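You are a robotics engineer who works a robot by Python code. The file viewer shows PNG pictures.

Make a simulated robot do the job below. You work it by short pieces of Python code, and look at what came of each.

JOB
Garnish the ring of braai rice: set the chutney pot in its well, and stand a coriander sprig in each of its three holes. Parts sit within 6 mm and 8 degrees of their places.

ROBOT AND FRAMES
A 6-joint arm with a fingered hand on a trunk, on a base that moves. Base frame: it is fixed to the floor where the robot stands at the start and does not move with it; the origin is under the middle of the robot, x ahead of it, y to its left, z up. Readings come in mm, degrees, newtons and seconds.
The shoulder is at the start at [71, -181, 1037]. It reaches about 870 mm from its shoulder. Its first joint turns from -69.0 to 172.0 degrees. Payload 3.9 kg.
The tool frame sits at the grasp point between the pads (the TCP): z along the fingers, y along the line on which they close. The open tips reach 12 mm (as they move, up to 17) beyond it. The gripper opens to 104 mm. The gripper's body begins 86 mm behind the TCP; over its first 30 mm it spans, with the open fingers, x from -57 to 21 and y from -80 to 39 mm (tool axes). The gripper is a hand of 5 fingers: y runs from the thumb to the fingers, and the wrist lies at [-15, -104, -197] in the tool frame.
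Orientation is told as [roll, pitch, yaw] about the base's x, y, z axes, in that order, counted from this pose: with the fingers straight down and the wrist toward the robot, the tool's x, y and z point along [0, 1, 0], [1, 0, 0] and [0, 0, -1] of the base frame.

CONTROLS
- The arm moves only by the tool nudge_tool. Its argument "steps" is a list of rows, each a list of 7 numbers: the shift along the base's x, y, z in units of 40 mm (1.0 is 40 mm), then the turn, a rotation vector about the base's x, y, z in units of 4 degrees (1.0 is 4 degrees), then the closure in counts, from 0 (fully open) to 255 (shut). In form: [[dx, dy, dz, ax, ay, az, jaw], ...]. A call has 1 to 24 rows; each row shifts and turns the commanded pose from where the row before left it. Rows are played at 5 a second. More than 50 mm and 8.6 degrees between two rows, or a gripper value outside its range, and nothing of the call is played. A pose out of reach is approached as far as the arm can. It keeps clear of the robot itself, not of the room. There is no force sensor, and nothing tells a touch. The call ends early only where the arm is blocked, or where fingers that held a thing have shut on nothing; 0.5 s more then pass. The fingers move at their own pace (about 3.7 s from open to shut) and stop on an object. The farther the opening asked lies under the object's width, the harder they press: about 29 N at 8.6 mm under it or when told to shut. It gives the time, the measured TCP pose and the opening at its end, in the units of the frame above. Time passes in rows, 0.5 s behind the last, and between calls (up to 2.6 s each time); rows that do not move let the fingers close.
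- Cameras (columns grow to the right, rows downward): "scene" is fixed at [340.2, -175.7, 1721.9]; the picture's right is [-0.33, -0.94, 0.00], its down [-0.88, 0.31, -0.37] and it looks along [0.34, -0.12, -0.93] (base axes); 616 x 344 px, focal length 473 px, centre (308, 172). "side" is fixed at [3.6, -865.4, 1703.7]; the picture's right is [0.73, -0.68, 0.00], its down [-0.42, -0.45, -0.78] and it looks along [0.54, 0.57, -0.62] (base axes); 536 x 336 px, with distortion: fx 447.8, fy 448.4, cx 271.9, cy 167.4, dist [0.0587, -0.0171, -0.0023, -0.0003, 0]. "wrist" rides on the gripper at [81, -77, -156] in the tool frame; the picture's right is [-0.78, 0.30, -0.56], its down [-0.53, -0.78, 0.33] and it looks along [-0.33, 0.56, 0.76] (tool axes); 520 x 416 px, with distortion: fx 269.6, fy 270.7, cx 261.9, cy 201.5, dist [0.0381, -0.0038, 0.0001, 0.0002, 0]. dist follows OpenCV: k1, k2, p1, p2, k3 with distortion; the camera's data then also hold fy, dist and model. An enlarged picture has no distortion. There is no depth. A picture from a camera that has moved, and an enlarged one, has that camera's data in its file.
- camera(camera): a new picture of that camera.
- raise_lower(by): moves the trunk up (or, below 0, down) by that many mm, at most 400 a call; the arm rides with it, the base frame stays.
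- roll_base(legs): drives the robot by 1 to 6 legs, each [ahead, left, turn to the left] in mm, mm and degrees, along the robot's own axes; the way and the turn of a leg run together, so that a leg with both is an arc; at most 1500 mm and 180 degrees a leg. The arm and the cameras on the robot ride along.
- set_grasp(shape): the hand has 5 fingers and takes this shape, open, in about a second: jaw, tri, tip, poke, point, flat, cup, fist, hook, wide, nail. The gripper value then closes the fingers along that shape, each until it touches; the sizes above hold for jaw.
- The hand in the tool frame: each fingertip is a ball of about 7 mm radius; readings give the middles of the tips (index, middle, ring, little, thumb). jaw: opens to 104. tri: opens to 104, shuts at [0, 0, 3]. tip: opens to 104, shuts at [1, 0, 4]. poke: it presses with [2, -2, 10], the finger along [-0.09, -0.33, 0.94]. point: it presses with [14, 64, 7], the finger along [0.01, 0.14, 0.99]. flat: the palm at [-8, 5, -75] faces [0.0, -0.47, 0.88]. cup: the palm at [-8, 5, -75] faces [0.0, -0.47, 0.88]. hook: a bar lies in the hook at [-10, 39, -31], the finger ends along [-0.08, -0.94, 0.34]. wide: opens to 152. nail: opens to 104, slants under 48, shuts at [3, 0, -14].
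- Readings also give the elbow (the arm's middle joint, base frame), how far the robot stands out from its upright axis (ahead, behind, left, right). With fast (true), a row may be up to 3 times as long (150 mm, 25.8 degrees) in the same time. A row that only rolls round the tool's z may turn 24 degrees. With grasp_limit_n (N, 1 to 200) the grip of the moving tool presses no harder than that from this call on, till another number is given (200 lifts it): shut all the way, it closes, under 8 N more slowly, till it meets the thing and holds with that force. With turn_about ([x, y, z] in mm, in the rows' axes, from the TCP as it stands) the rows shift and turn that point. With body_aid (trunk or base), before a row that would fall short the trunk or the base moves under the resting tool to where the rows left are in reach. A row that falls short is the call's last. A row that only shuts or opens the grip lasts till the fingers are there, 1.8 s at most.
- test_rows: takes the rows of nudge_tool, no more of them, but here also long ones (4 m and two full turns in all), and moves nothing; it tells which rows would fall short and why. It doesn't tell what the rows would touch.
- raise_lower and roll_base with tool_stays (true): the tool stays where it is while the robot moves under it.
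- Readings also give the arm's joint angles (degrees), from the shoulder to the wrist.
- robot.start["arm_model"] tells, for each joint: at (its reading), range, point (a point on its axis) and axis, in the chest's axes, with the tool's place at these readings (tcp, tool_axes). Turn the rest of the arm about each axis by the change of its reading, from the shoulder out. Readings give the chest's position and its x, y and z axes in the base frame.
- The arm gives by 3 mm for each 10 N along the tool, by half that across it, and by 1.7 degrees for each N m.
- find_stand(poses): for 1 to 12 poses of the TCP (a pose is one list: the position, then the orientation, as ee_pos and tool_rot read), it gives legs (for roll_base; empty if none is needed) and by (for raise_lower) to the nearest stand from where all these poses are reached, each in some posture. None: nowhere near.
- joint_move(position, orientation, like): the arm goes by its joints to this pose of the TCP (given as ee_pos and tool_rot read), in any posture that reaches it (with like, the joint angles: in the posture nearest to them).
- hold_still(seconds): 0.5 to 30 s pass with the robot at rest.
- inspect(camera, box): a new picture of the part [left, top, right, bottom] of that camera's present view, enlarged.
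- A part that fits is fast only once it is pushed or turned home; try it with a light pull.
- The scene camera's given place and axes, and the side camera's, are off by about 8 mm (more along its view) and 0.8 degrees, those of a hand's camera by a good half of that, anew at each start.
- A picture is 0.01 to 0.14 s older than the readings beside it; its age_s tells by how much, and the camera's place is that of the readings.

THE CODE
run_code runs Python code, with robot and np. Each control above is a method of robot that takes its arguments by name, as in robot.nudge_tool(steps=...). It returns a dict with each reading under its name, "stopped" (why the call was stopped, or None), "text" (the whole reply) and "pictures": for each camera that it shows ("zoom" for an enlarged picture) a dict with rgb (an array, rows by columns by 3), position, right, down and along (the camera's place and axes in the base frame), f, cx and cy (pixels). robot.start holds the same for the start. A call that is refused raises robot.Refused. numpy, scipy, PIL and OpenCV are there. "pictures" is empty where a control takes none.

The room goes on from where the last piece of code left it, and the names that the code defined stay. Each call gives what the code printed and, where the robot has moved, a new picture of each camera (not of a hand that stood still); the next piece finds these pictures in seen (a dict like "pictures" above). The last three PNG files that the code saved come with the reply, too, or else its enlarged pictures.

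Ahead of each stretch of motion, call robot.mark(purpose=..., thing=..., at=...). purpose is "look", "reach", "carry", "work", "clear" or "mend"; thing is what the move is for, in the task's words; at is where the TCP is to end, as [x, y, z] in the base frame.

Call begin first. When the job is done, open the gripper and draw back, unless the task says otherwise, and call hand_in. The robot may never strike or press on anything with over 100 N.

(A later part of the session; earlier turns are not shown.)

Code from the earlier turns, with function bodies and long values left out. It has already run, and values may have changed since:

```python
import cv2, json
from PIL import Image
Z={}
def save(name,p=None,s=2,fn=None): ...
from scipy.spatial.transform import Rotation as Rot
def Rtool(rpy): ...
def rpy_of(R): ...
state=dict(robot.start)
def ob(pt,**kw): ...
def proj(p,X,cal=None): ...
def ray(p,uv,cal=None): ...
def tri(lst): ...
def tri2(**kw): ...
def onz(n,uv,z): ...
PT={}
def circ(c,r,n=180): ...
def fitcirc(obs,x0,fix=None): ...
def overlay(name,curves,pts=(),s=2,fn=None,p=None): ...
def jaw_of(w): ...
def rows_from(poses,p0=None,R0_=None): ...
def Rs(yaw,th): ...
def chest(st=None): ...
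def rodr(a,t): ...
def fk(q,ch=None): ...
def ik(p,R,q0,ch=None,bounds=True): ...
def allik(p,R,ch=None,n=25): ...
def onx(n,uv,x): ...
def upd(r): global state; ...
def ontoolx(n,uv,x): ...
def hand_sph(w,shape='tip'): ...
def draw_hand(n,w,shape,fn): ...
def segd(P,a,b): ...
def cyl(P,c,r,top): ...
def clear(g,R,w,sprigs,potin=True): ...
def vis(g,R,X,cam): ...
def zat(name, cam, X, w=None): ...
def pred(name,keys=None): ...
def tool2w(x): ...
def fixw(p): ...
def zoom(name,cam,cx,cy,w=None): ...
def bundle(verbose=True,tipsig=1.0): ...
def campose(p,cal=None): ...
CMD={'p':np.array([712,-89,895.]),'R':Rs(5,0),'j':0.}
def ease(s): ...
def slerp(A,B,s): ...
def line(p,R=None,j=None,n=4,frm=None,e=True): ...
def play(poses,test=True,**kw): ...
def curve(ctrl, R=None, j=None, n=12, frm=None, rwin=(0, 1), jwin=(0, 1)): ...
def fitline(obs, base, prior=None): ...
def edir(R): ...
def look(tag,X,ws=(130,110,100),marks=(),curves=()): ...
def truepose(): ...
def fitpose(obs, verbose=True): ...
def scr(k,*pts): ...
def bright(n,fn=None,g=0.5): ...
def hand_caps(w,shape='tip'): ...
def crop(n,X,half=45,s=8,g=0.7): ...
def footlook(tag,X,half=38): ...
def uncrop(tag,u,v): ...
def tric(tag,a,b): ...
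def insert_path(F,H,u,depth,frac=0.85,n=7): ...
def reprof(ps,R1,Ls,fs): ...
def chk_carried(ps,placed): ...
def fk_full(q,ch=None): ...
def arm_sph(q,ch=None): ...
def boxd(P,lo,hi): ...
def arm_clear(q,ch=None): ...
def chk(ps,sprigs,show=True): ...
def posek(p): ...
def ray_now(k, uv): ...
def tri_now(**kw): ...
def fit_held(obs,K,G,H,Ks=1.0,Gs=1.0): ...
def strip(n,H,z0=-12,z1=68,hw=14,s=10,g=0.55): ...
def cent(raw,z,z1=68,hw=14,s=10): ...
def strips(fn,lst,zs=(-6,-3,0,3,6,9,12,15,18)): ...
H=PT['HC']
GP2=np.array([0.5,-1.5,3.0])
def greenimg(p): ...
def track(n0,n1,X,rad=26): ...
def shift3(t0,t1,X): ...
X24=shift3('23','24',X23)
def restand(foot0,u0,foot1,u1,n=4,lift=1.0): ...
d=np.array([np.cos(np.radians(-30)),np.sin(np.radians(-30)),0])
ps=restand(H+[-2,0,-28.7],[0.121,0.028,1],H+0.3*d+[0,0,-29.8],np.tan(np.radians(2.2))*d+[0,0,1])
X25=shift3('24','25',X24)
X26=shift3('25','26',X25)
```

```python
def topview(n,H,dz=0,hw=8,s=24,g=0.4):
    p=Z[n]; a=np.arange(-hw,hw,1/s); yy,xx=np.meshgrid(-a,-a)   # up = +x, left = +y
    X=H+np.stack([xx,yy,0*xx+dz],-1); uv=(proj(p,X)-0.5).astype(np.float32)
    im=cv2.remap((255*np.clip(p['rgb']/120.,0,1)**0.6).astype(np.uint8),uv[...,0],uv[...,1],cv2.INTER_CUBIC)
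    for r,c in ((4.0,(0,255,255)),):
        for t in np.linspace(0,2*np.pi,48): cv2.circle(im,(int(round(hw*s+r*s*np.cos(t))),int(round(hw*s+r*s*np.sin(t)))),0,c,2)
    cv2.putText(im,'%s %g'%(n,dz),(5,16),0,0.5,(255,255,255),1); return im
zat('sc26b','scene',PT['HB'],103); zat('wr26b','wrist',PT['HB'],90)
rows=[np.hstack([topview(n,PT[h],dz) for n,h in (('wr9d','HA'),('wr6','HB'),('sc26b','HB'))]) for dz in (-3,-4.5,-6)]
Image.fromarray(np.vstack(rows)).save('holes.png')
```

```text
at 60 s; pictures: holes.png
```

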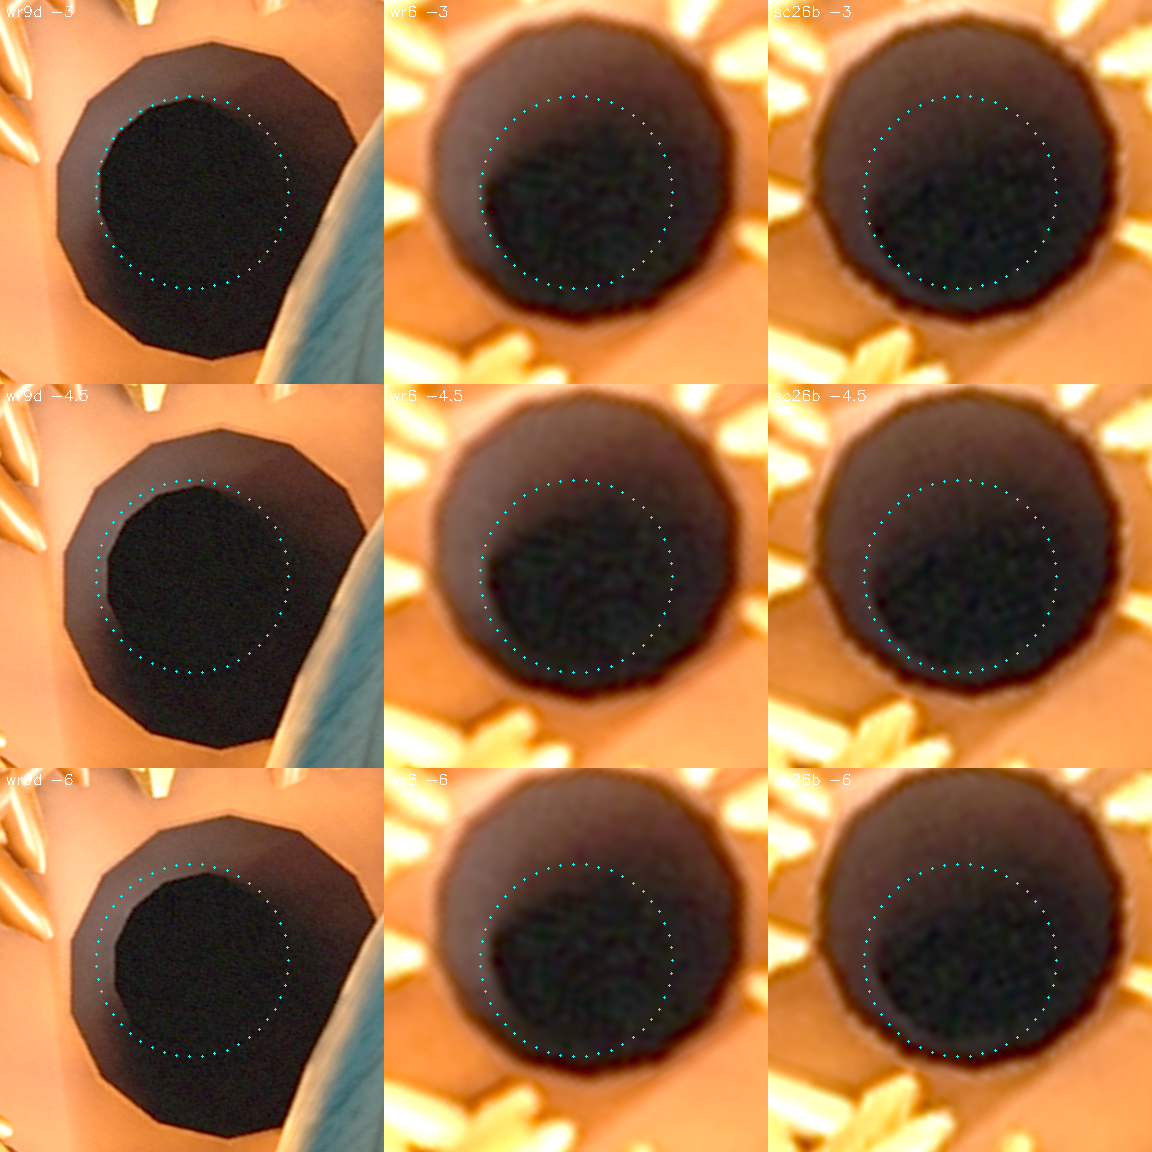

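```python
u1=np.array([-0.045,-0.02,1]); un=u1/np.linalg.norm(u1); lean=Rot.from_rotvec(np.cross([0,0,1.],un)).as_matrix()
Rg=lean@Rs(-62,44); g1=PT['R1']+[-2.1,-0.7,19]; e=edir(Rg); off=np.array([0.3,0,1.5])
pre=g1-Rg@GP2-27*e+[0,0,6]-off
e0=edir(CMD['R']); p0=CMD['p'].copy()
ps=curve([p0-34*e0+[0,0,6],p0-48*e0+[0,25,38],[625,-205,892],pre-40*e+[0,0,28],pre],R=Rg,j=jaw_of(26),n=20,rwin=(0.12,0.75),jwin=(0.1,0.4))
m=chk(ps,['R1','HA','HC'],show=False)
full=ps+[(g1-Rg@GP2,Rg,jaw_of(26)),(g1-Rg@GP2+[0,0,30],Rg,jaw_of(26))]
t=robot.test_rows(steps=rows_from(full))['text']; print(t); chk(full[-2:],['HA'])
if m>=0 and t.startswith('every'):
    robot.mark(purpose='reach',thing='third coriander sprig',at=[float(a) for a in g1-Rg@GP2])
    r=play(ps)
    if r:
        tips=[tool2w(state['fingertips'][i]) for i in (0,4)]
        look('27',g1-10*e,ws=(170,150,110),marks=tips+[g1])
```

```text
min {'wall': 75, 'onion': 62, 'sprig': 3, 'rack': 16, 'ring': 2, 'pot': 8, 'Ltable': 64, 'table': 92, 'disp': 40}
every row is in reach
fingertips at the last pose, as now bent (base frame): [[830.0, -110.0, 860.0], [782.0, -112.0, 889.0], [766.0, -117.0, 882.0], [754.0, -122.0, 879.0], [813.0, -80.0, 861.0]]
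[819. -97. 832.] 26 [51, 65, 113, 10, 79, 133, 96, 96, 46] [ 56.  -5.  33. -38. -34. 103.] 0.0
[819. -97. 862.] 26 [51, 63, 111, 40, 90, 137, 130, 130, 68] [ 56.  -5.  40. -33. -39.  97.] 0.0
min {'wall': 51, 'onion': 63, 'sprig': 111, 'rack': 10, 'ring': 79, 'pot': 133, 'Ltable': 96, 'table': 96, 'disp': 46}
clock: 64.3
ee_pos: [796.6, -109.3, 838.1]
tool_rot: [46.8, -0.2, -61.7]
opening: 23.0
shape: tip
fingertips: [[0.1, 20.5, 3.8], [-8.9, -3.8, -47.6], [-24.4, -6.8, -55.2], [-36.3, -7.3, -62.4], [-0.3, -20.4, 2.6]]
joint angles: [48.9, -4.7, 0.0, 49.2, -30.7, -41.1, 93.2]
elbow: [304.1, -51.1, 952.1]
joints allow a turn about the tool's z of: [50.0, -40.0]
trunk travel left (down, up): [-276.0, 181.0]
robot x, y, heading: [20.5, 101.0, 0.2]
stands out: [800.0, 302.0, 284.0, 287.0]
chest position: [18.3, 99.9, 1170.6]
chest axes: [[0.9958, 0.0019, -0.0911], [-0.0018, 1.0, 0.0018], [0.0911, -0.0016, 0.9958]]
stopped None cmd [ 795.09 -109.74  836.03] [ 46.81  -0.2  -62.  ] err [1.51 0.44 2.07] [-0.01  0.01  0.3 ]
wr27 {'Knl': (431.7, 756.9), 'R1': (456.9, 480.1), 'R2': (795.1, 162.1), 'Kfl': (203.4, 497.7), 'Kbl': (495.3, 821.2)}
sc27 {'Knl': (531.9, 456.6), 'O1a': (1007.4, 30.3), 'R1': (601.6, 343.8), 'R2': (844.7, 268.5), 'R3': (1083.4, 194.9), 'h_s1': (915.0, 527.7), 'h_s2': (870.1, 619.1), 'h_s3': (851.3, 451.8), 'h_s4': (805.1, 543.6), 'pot': (659.7, 673.4), 'Kfl': (484.9, 290.8), 'Kbl': (559.2, 498.4)}
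si27 {'Knl': (443.8, 349.3), 'O1a': (839.8, 300.4), 'O1b': (886.4, 300.7), 'R1': (549.1, 351.4), 'R2': (691.0, 442.7), 'R3': (840.1, 538.8), 'R4': (997.6, 640.6), 'h_s1': (436.4, 384.2), 'h_s2': (344.0, 361.9), 'h_s3': (453.8, 304.6), 'h_s4': (361.1, 281.8), 'pot': (298.6, 401.3), 'Kfl': (548.8, 287.0), 'Kbl': (444.5, 415.5)}
at 64 s; pictures: scene, wrist, side, wr27_o.png, sc27_o.png, si27_o.png
```

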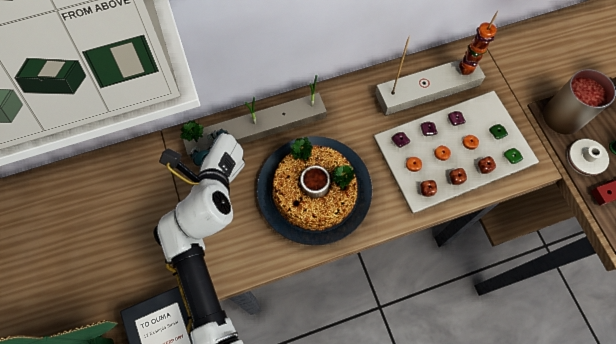

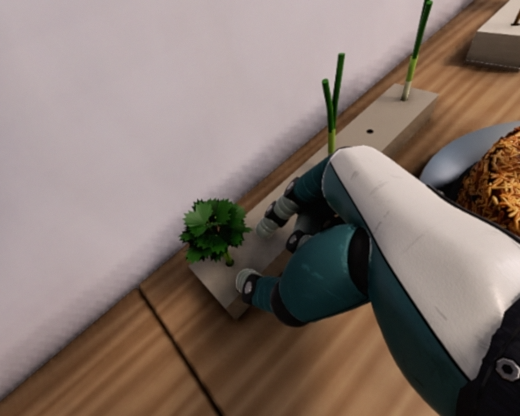

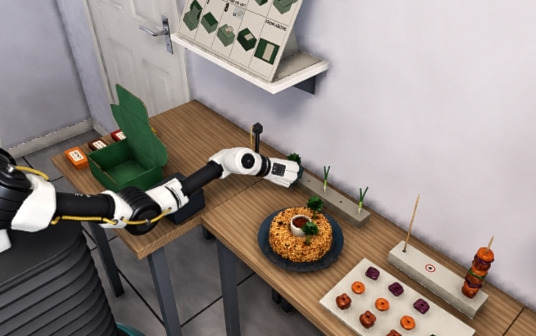

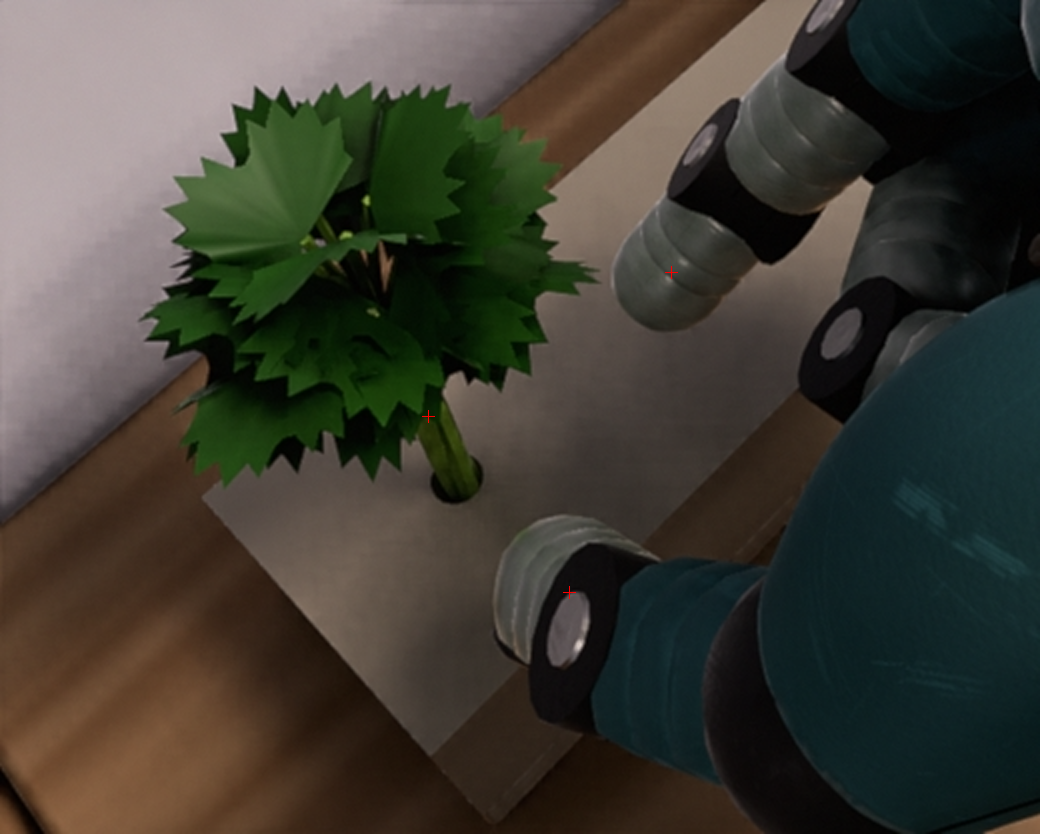

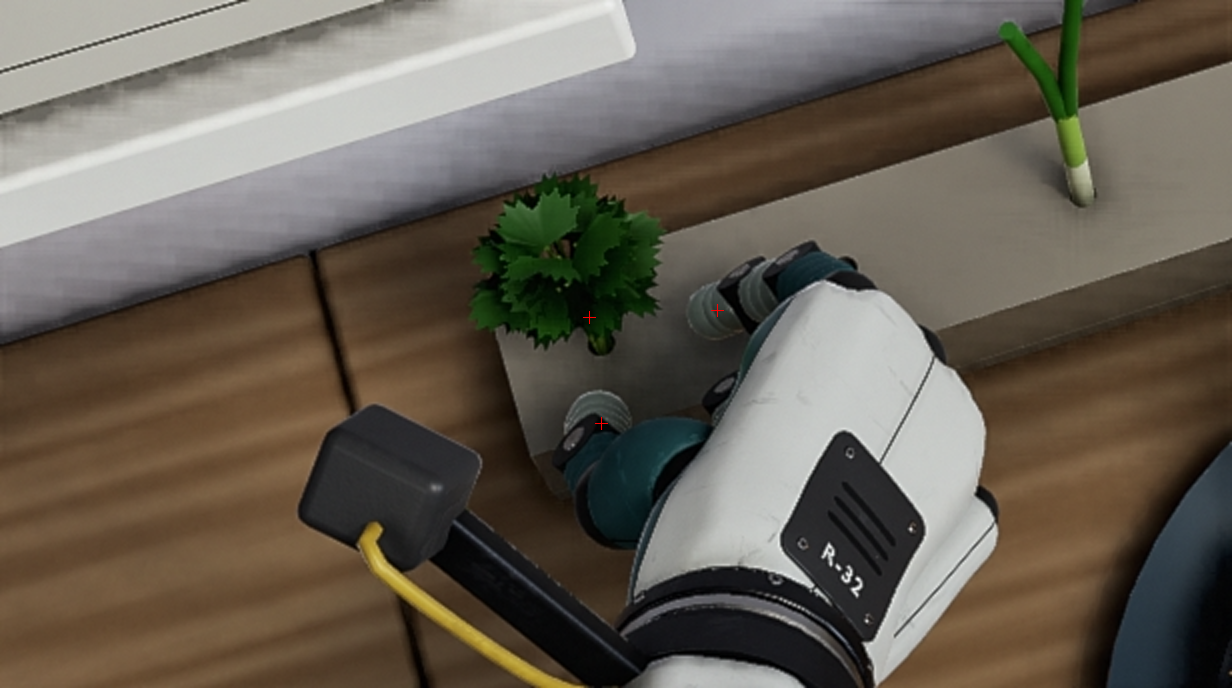

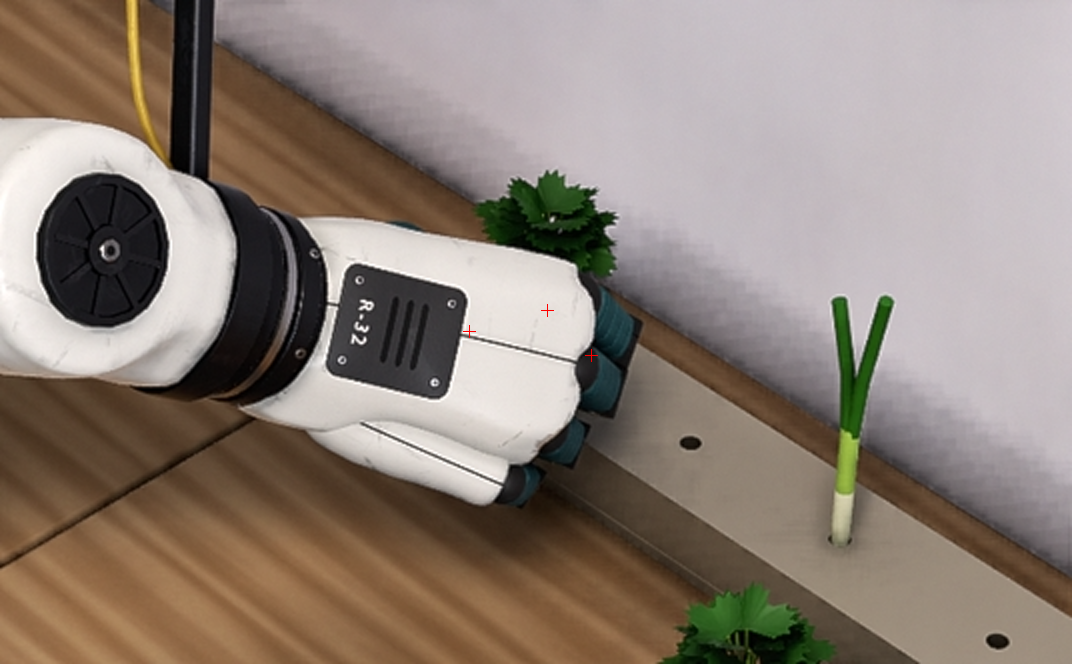

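```python
tp,tR=fitpose(scr('sc27',(913,528),(868,619),(850,453),(803,544))+scr('si27',(434.5,382.5),(342,360),(452,303),(359.5,280))+[('R1','wr27',(457,480)),('Knl','wr27',(432,756)),('Kfl','wr27',(201,498))])
zat('si27c','side',PT['HC']+[0,0,25],89); zat('sc27c','scene',PT['HC']+[0,0,25],103); zat('si27a','side',PT['HA']+[0,0,25],89); zat('sc27a','scene',PT['HA']+[0,0,25],103)
g1=PT['R1']+[-2.1,-0.7,20]
tgt=CMD['p']+(g1-(tp+tR@GP2)); print(tgt)
ps=curve([tgt-12*e,tgt],j=jaw_of(21),n=5)
ps+=[(tgt,CMD['R'],jaw_of(21)),(tgt,CMD['R'],255.)]
robot.mark(purpose='reach',thing='third coriander sprig',at=[float(a) for a in tgt])
r=play(ps,grasp_limit_n=5)
if r:
    tips=[tool2w(state['fingertips'][i]) for i in (0,4)]
    look('28',g1,ws=(170,150,110),marks=tips+[g1])
```

```text
d [-0.3   0.1   0.43 -0.09  0.06 -0.11] maxres 0.29976254787663037 true [ 796.3  -109.2   838.53] true-cmd [1.21 0.54 2.5 ] [-0.1   0.07  0.2 ]
[818.07 -97.69 830.04]
clock: 67.1
ee_pos: [819.6, -98.1, 830.1]
tool_rot: [46.8, -0.2, -61.8]
opening: 0.0
shape: tip
fingertips: [[2.7, 2.5, 4.4], [-9.0, -3.8, -51.8], [-25.1, -7.3, -59.9], [-36.4, -7.8, -64.8], [-0.7, -7.1, 1.6]]
joint angles: [55.2, -5.1, 0.0, 34.8, -37.1, -34.8, 101.5]
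elbow: [323.3, -50.1, 978.7]
joints allow a turn about the tool's z of: [30.0, -30.0]
trunk travel left (down, up): [-276.0, 181.0]
robot x, y, heading: [20.5, 100.9, 0.2]
stands out: [815.0, 302.0, 284.0, 285.0]
chest position: [18.1, 99.4, 1170.6]
chest axes: [[0.9958, 0.0017, -0.091], [-0.0015, 1.0, 0.0022], [0.091, -0.002, 0.9958]]
stopped None cmd [818.07 -97.69 830.04] [ 46.81  -0.2  -62.  ] err [ 1.53 -0.41  0.06] [-0.01  0.01  0.2 ]
wr28 {'Knl': (516.3, 802.3), 'R1': (522.2, 500.1), 'R2': (865.7, 158.7), 'Kfl': (246.2, 519.0)}
sc28 {'Knl': (556.5, 481.0), 'O1a': (1032.0, 54.7), 'O1b': (1099.3, 11.9), 'R1': (626.2, 368.2), 'R2': (869.3, 292.9), 'R3': (1108.0, 219.3), 'h_s1': (869.8, 494.5), 'h_s2': (823.8, 583.0), 'h_s3': (806.3, 418.9), 'h_s4': (758.8, 507.7), 'Kfl': (509.5, 315.2), 'Kbl': (583.8, 522.8)}
si28 {'Knl': (433.9, 368.5), 'O1a': (830.4, 319.6), 'O1b': (877.1, 319.9), 'R1': (539.3, 370.7), 'R2': (681.4, 462.0), 'R3': (830.6, 558.3), 'R4': (988.4, 660.2), 'h_s1': (454.3, 374.2), 'h_s2': (363.7, 352.0), 'h_s3': (471.5, 296.0), 'h_s4': (380.5, 273.2), 'pot': (288.5, 420.6), 'Kfl': (539.0, 306.2), 'Kbl': (434.6, 434.8)}
at 67 s; pictures: scene, wrist, side, wr28_o.png, sc28_o.png, si28_o.png
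```

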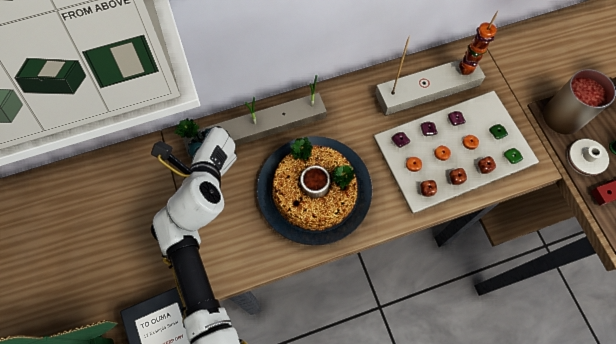

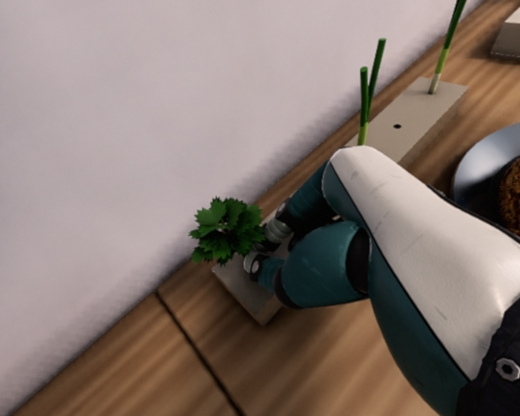

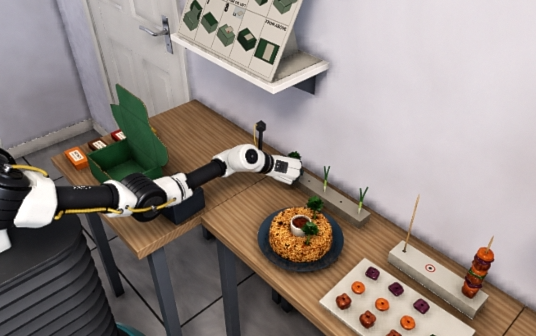

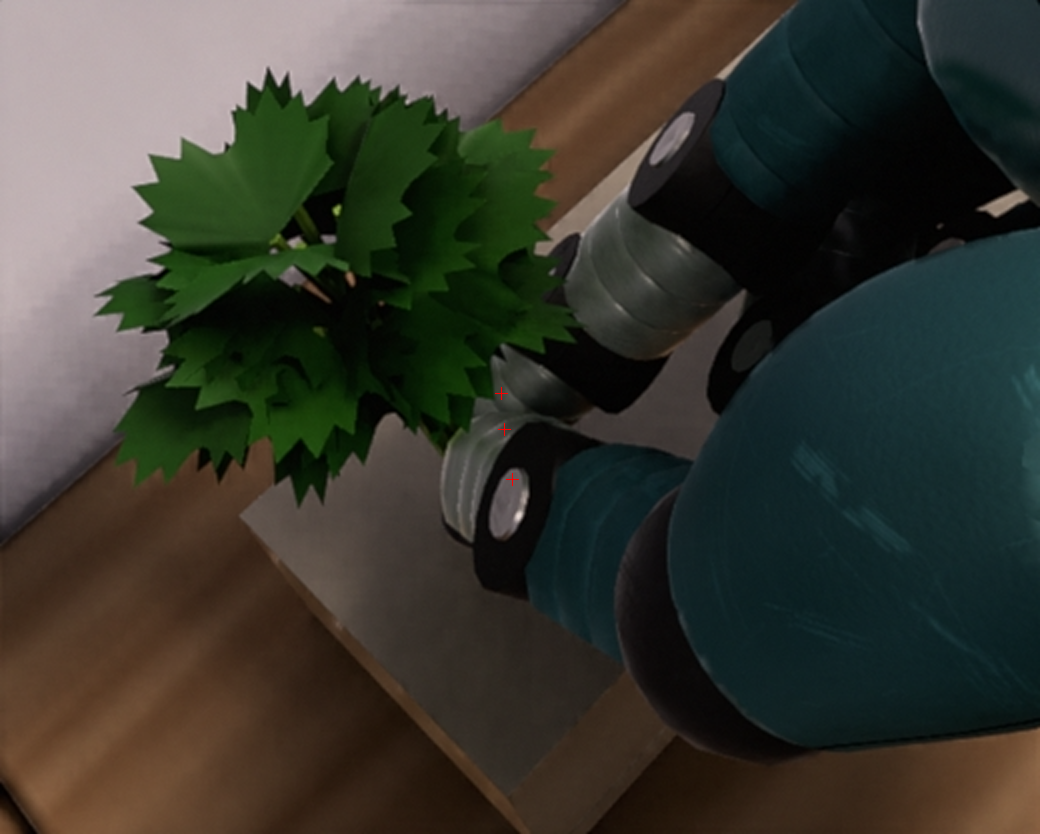

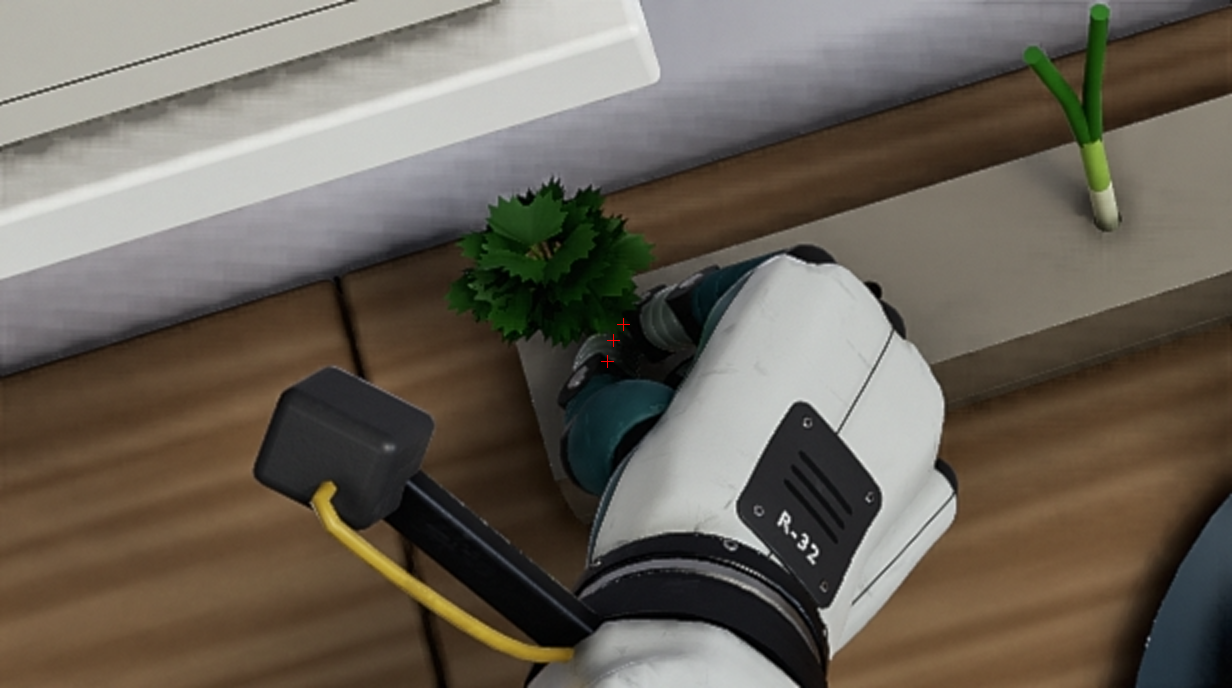

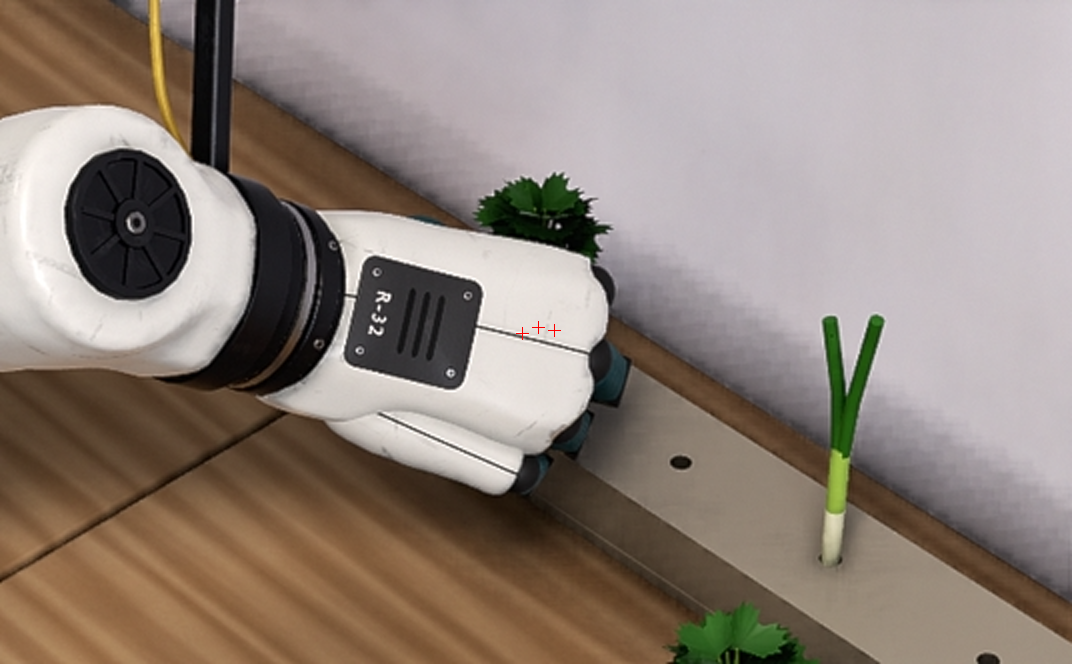

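```python
tp,tR=fitpose(scr('sc28',(870,497),(824,586),(807,423),(759,511))+scr('si28',(450.5,373),(360,350.5),(467.5,295.5),(377,272)))
print('old stem in tool',(g1-tp)@tR,'along e',(g1-(tp+tR@GP2))@e, (g1-(tp+tR@GP2)))
robot.mark(purpose='mend',thing='third coriander sprig',at=[float(a) for a in CMD['p']])
r=play([(CMD['p'],CMD['R'],jaw_of(24))])
tips=[tool2w(state['fingertips'][i]) for i in (0,4)]
look('29',g1,ws=(170,150,110),marks=tips+[g1])
```

```text
d [-1.34  0.11  1.02 -0.    0.01 -0.02] maxres 0.2189282076225941 true [818.26 -97.99 831.12] true-cmd [ 0.19 -0.3   1.08] [-0.01  0.02  0.19]
old stem in tool [ 2.42 -1.76  2.97] along e 1.2912630717551528 [1.02 0.84 1.42]
clock: 68.4
ee_pos: [818.4, -97.0, 830.3]
tool_rot: [46.8, -0.2, -61.7]
opening: 25.2
shape: tip
fingertips: [[0.2, 18.8, 4.6], [-8.9, -3.8, -46.8], [-25.3, -6.0, -54.7], [-37.8, -7.8, -61.9], [0.4, -19.7, 2.6]]
joint angles: [55.3, -5.1, 0.0, 34.7, -37.1, -34.7, 101.5]
elbow: [323.3, -50.1, 978.7]
joints allow a turn about the tool's z of: [30.0, -30.0]
trunk travel left (down, up): [-276.0, 181.0]
robot x, y, heading: [20.5, 101.0, 0.2]
stands out: [822.0, 302.0, 284.0, 284.0]
chest position: [18.4, 99.9, 1170.6]
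chest axes: [[0.9958, 0.0019, -0.0912], [-0.0018, 1.0, 0.0018], [0.0912, -0.0016, 0.9958]]
stopped None cmd [818.07 -97.69 830.04] [ 46.81  -0.2  -62.  ] err [0.33 0.69 0.26] [-0.01  0.01  0.3 ]
wr29 {'Knl': (515.8, 799.4), 'R1': (522.2, 500.6), 'R2': (864.6, 162.5), 'Kfl': (247.9, 519.2)}
sc29 {'Knl': (556.5, 481.0), 'O1a': (1032.0, 54.7), 'O1b': (1099.3, 11.9), 'R1': (626.2, 368.2), 'R2': (869.3, 292.9), 'R3': (1108.0, 219.3), 'h_s1': (867.1, 499.6), 'h_s2': (821.1, 588.3), 'h_s3': (803.3, 424.1), 'h_s4': (756.0, 513.1), 'Kfl': (509.5, 315.2), 'Kbl': (583.8, 522.8)}
si29 {'Knl': (433.9, 368.5), 'O1a': (830.4, 319.6), 'O1b': (877.1, 319.9), 'R1': (539.3, 370.7), 'R2': (681.4, 462.0), 'R3': (830.6, 558.3), 'R4': (988.4, 660.2), 'h_s1': (449.5, 373.8), 'h_s2': (358.9, 351.7), 'h_s3': (466.6, 295.6), 'h_s4': (375.6, 272.9), 'pot': (288.5, 420.6), 'Kfl': (539.0, 306.2), 'Kbl': (434.6, 434.8)}
at 68 s; pictures: scene, wrist, side, wr29_o.png, sc29_o.png, si29_o.png
```

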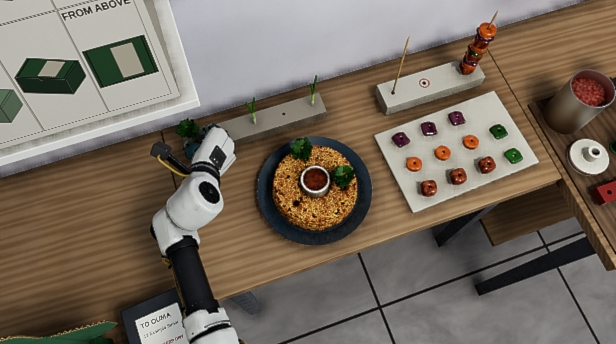

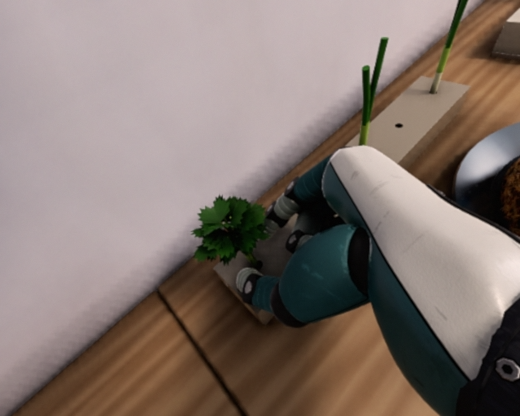

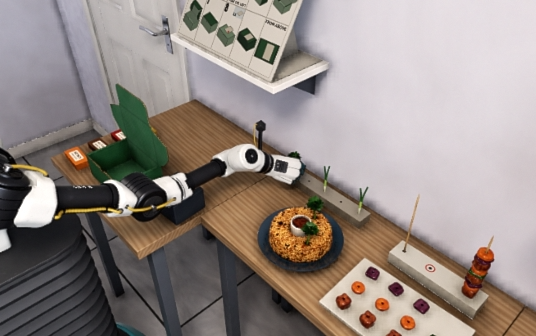

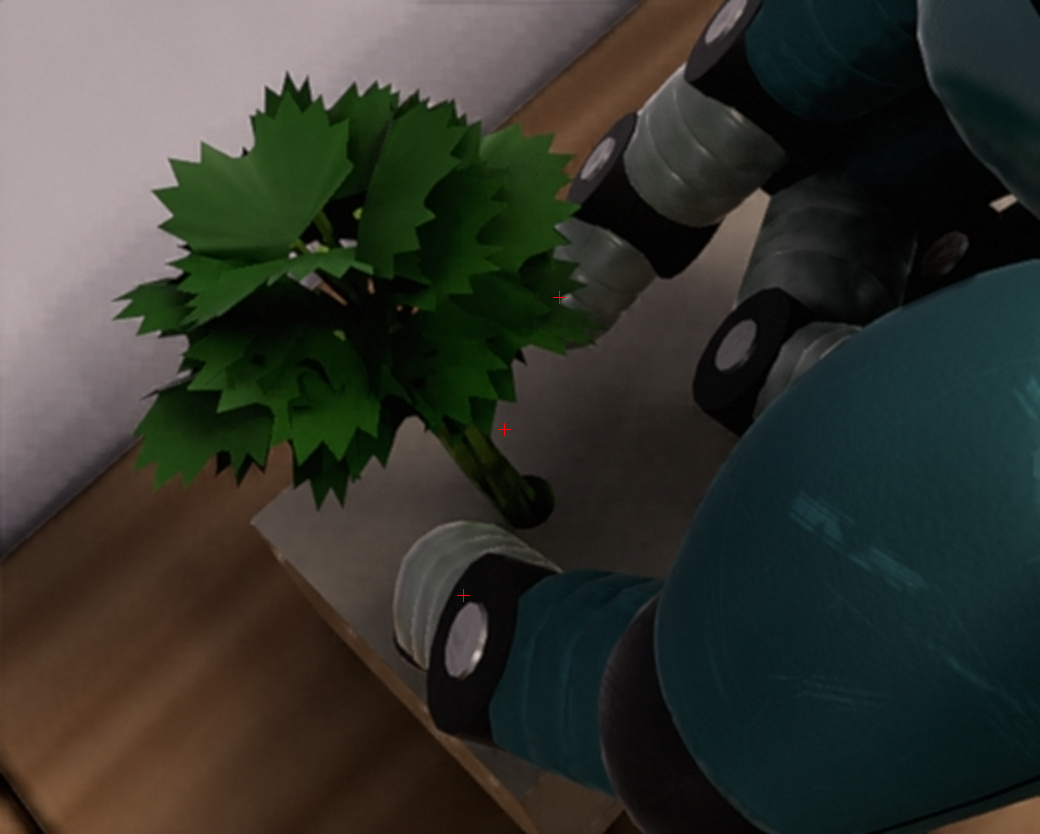

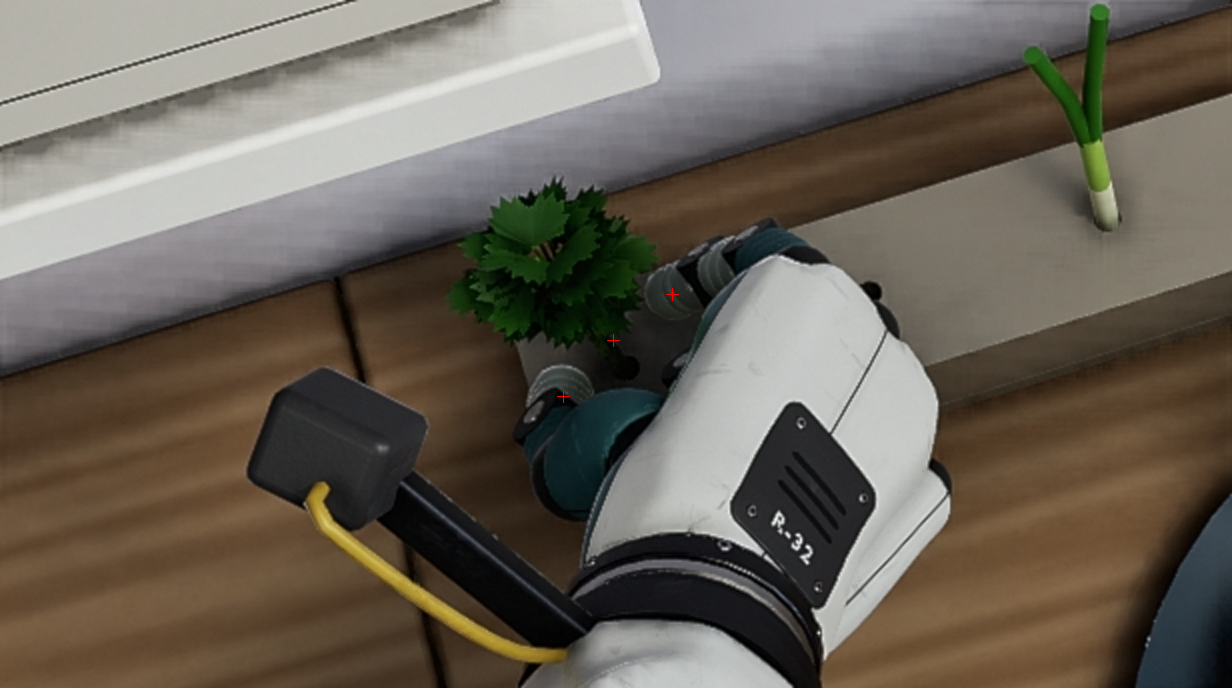

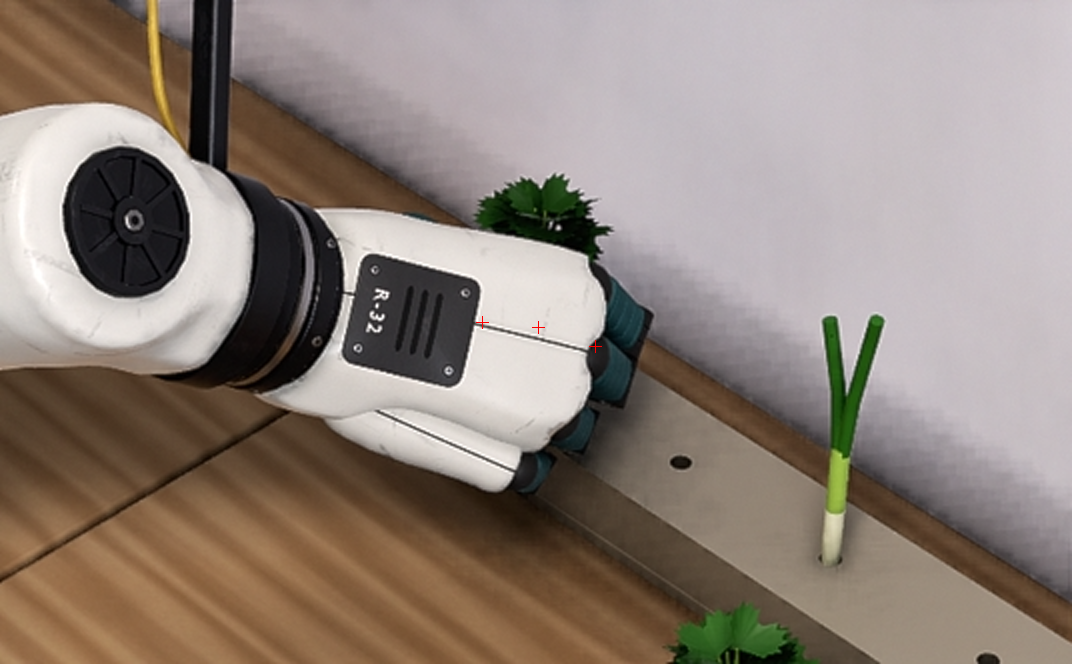

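```python
tp,tR=fitpose(scr('sc29',(864,498),(818,586.5),(801,423.5),(753,511.5))+scr('si29',(448.5,371),(358,348),(465.5,293),(375,270))+[('R1','wr29',(526,502)),('Kfl','wr29',(250,522))])
X0=PT['R1']+[-3.0,-1.2,48]
uv,cc,ang=track('sc27','sc29',X0); X1=onz('sc29',uv,X0[2]-0.4); print(cc,ang,X1-PT['R1'])
zat('wr29r','wrist',PT['R1']+[0,0,25],110); zat('sc29r','scene',PT['R1']+[0,0,25],103); zat('si29r','side',PT['R1']+[0,0,25],89)
strips('stR3',[('wr29r','R1'),('sc29r','R1'),('si29r','R1'),('wr27','R1')],zs=(0,3,6,9,12,15,18))
print('pinch now',tp+tR@GP2-PT['R1'],e)
```

```text
d [ 0.12  0.26  0.71 -0.05  0.05 -0.09] maxres 0.19075637213664765 true [818.52 -96.74 831.01] true-cmd [0.45 0.95 0.96] [-0.06  0.06  0.22]
0.8996469504273789 12.741437 [ 6.3   7.26 47.6 ]
wr29r R1 t [-0.38 -0.93] [(0, -2.75, 1.7), (3, -1.25, 4.9), (6, -1.5, 5.2), (9, -1.35, 3.3), (12, -2.55, 4.9), (15, -2.95, 4.7), (18, -3.05, 5.1)]
sc29r R1 t [ 0.16 -0.99] [(0, -3.6, 0.4), (3, 0.55, 0.1), (6, -1.2, 1.0), (9, -2.15, 2.7), (12, -2.75, 2.1), (15, -2.9, 2.4), (18, -2.2, 4.6)]
si29r R1 t [ 0.69 -0.73] [(0,), (3,), (6,), (9,), (12,), (15,), (18,)]
wr27 R1 t [-0.21 -0.98] [(0, 0.65, 5.1), (3, 0.6, 5.0), (6, 0.7, 4.8), (9, 0.95, 4.9), (12, 1.1, 4.8), (15, -2.4, 12.2), (18, -1.05, 9.7)]
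pinch now [-2.86 -0.3  18.47] [0.88 0.47 0.  ]
at 68 s; pictures: stR3.png
```

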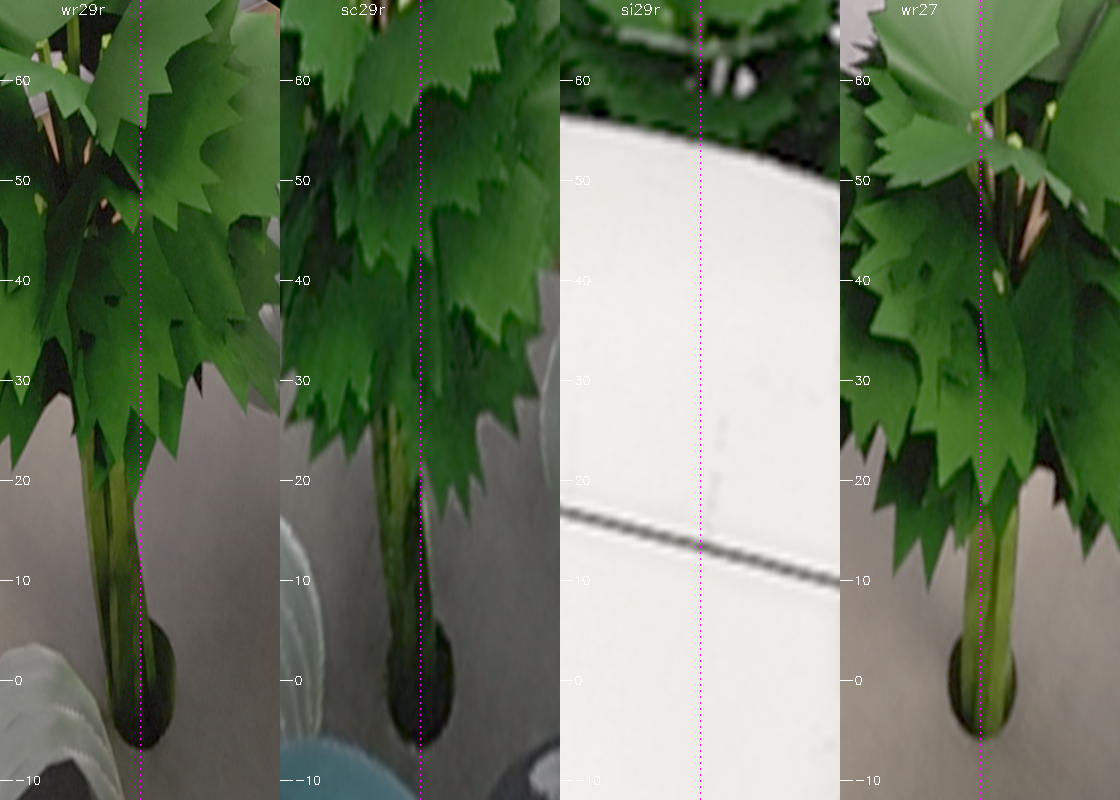

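```python
u1=np.array([0.1,0.1,1]); un=u1/np.linalg.norm(u1)
Rg=Rot.from_rotvec(np.cross([0,0,1.],un)).as_matrix()@Rs(-62,48); e=edir(Rg)
g1=PT['R1']+[3.1,3.0,19.5]+0.5*e
tgt=CMD['p']+(g1-Rg@GP2-tp)
ps=line(tgt,R=Rg,j=jaw_of(21),n=3); m=chk(ps,['HA'])
robot.mark(purpose='mend',thing='third coriander sprig',at=[float(a) for a in tgt])
r=play(ps)
if r:
    tips=[tool2w(state['fingertips'][i]) for i in (0,4)]
    look('30',g1,ws=(170,150,110),marks=tips+[g1])
```

```text
[820. -97. 830.] 23 [51, 65, 114, 9, 81, 134, 98, 98, 47] [ 56.  -5.  33. -38. -35. 102.] 0.0
[823. -95. 831.] 22 [48, 65, 118, 9, 87, 140, 103, 103, 55] [ 59.  -6.  28. -41. -36. 103.] 0.0
[825. -94. 831.] 21 [47, 65, 120, 9, 91, 143, 105, 105, 59] [ 61.  -6.  25. -43. -36. 103.] 0.0
min {'wall': 47, 'onion': 65, 'sprig': 114, 'rack': 9, 'ring': 81, 'pot': 134, 'Ltable': 98, 'table': 98, 'disp': 47}
clock: 69.6
ee_pos: [826.3, -94.0, 831.8]
tool_rot: [40.6, -2.2, -61.5]
opening: 19.5
shape: tip
fingertips: [[0.5, 18.0, 4.3], [-7.7, -4.3, -46.0], [-25.3, -6.0, -54.7], [-37.8, -7.8, -61.9], [0.1, -17.4, 3.0]]
joint angles: [61.9, -5.9, 0.0, 23.4, -43.0, -36.0, 103.8]
elbow: [343.0, -46.7, 1011.7]
joints allow a turn about the tool's z of: [10.0, -30.0]
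trunk travel left (down, up): [-276.0, 181.0]
robot x, y, heading: [20.5, 101.0, 0.2]
stands out: [829.0, 302.0, 284.0, 284.0]
chest position: [18.5, 99.9, 1170.6]
chest axes: [[0.9958, 0.0019, -0.0913], [-0.0017, 1.0, 0.0017], [0.0913, -0.0016, 0.9958]]
stopped None cmd [824.63 -94.01 831.4 ] [ 40.32  -2.34 -61.84] err [1.67 0.01 0.4 ] [ 0.25 -0.18  0.35]
wr30 {'Knl': (560.3, 811.5), 'R1': (561.5, 506.2), 'R2': (901.1, 186.0), 'Kfl': (275.7, 510.1), 'B5': (829.8, 423.8)}
sc30 {'Knl': (580.9, 497.4), 'O1a': (1056.4, 71.1), 'O1b': (1123.7, 28.3), 'R1': (650.6, 384.6), 'R2': (893.7, 309.3), 'R3': (1132.4, 235.7), 'h_s1': (832.6, 456.9), 'h_s2': (778.8, 541.7), 'h_s3': (761.6, 380.4), 'h_s4': (706.1, 465.0), 'Kfl': (533.9, 331.6), 'Kbl': (608.2, 539.2)}
si30 {'Knl': (424.2, 387.7), 'O1a': (820.2, 338.8), 'O1b': (866.8, 339.1), 'R1': (529.5, 389.8), 'R2': (671.4, 481.1), 'R3': (820.5, 577.2), 'h_s1': (452.2, 331.3), 'h_s2': (362.1, 304.6), 'h_s3': (468.9, 254.8), 'h_s4': (378.6, 227.5), 'pot': (279.0, 439.7), 'Kfl': (529.2, 325.4), 'Kbl': (424.9, 453.9)}
at 70 s; pictures: scene, wrist, side, wr30_o.png, sc30_o.png, si30_o.png
```

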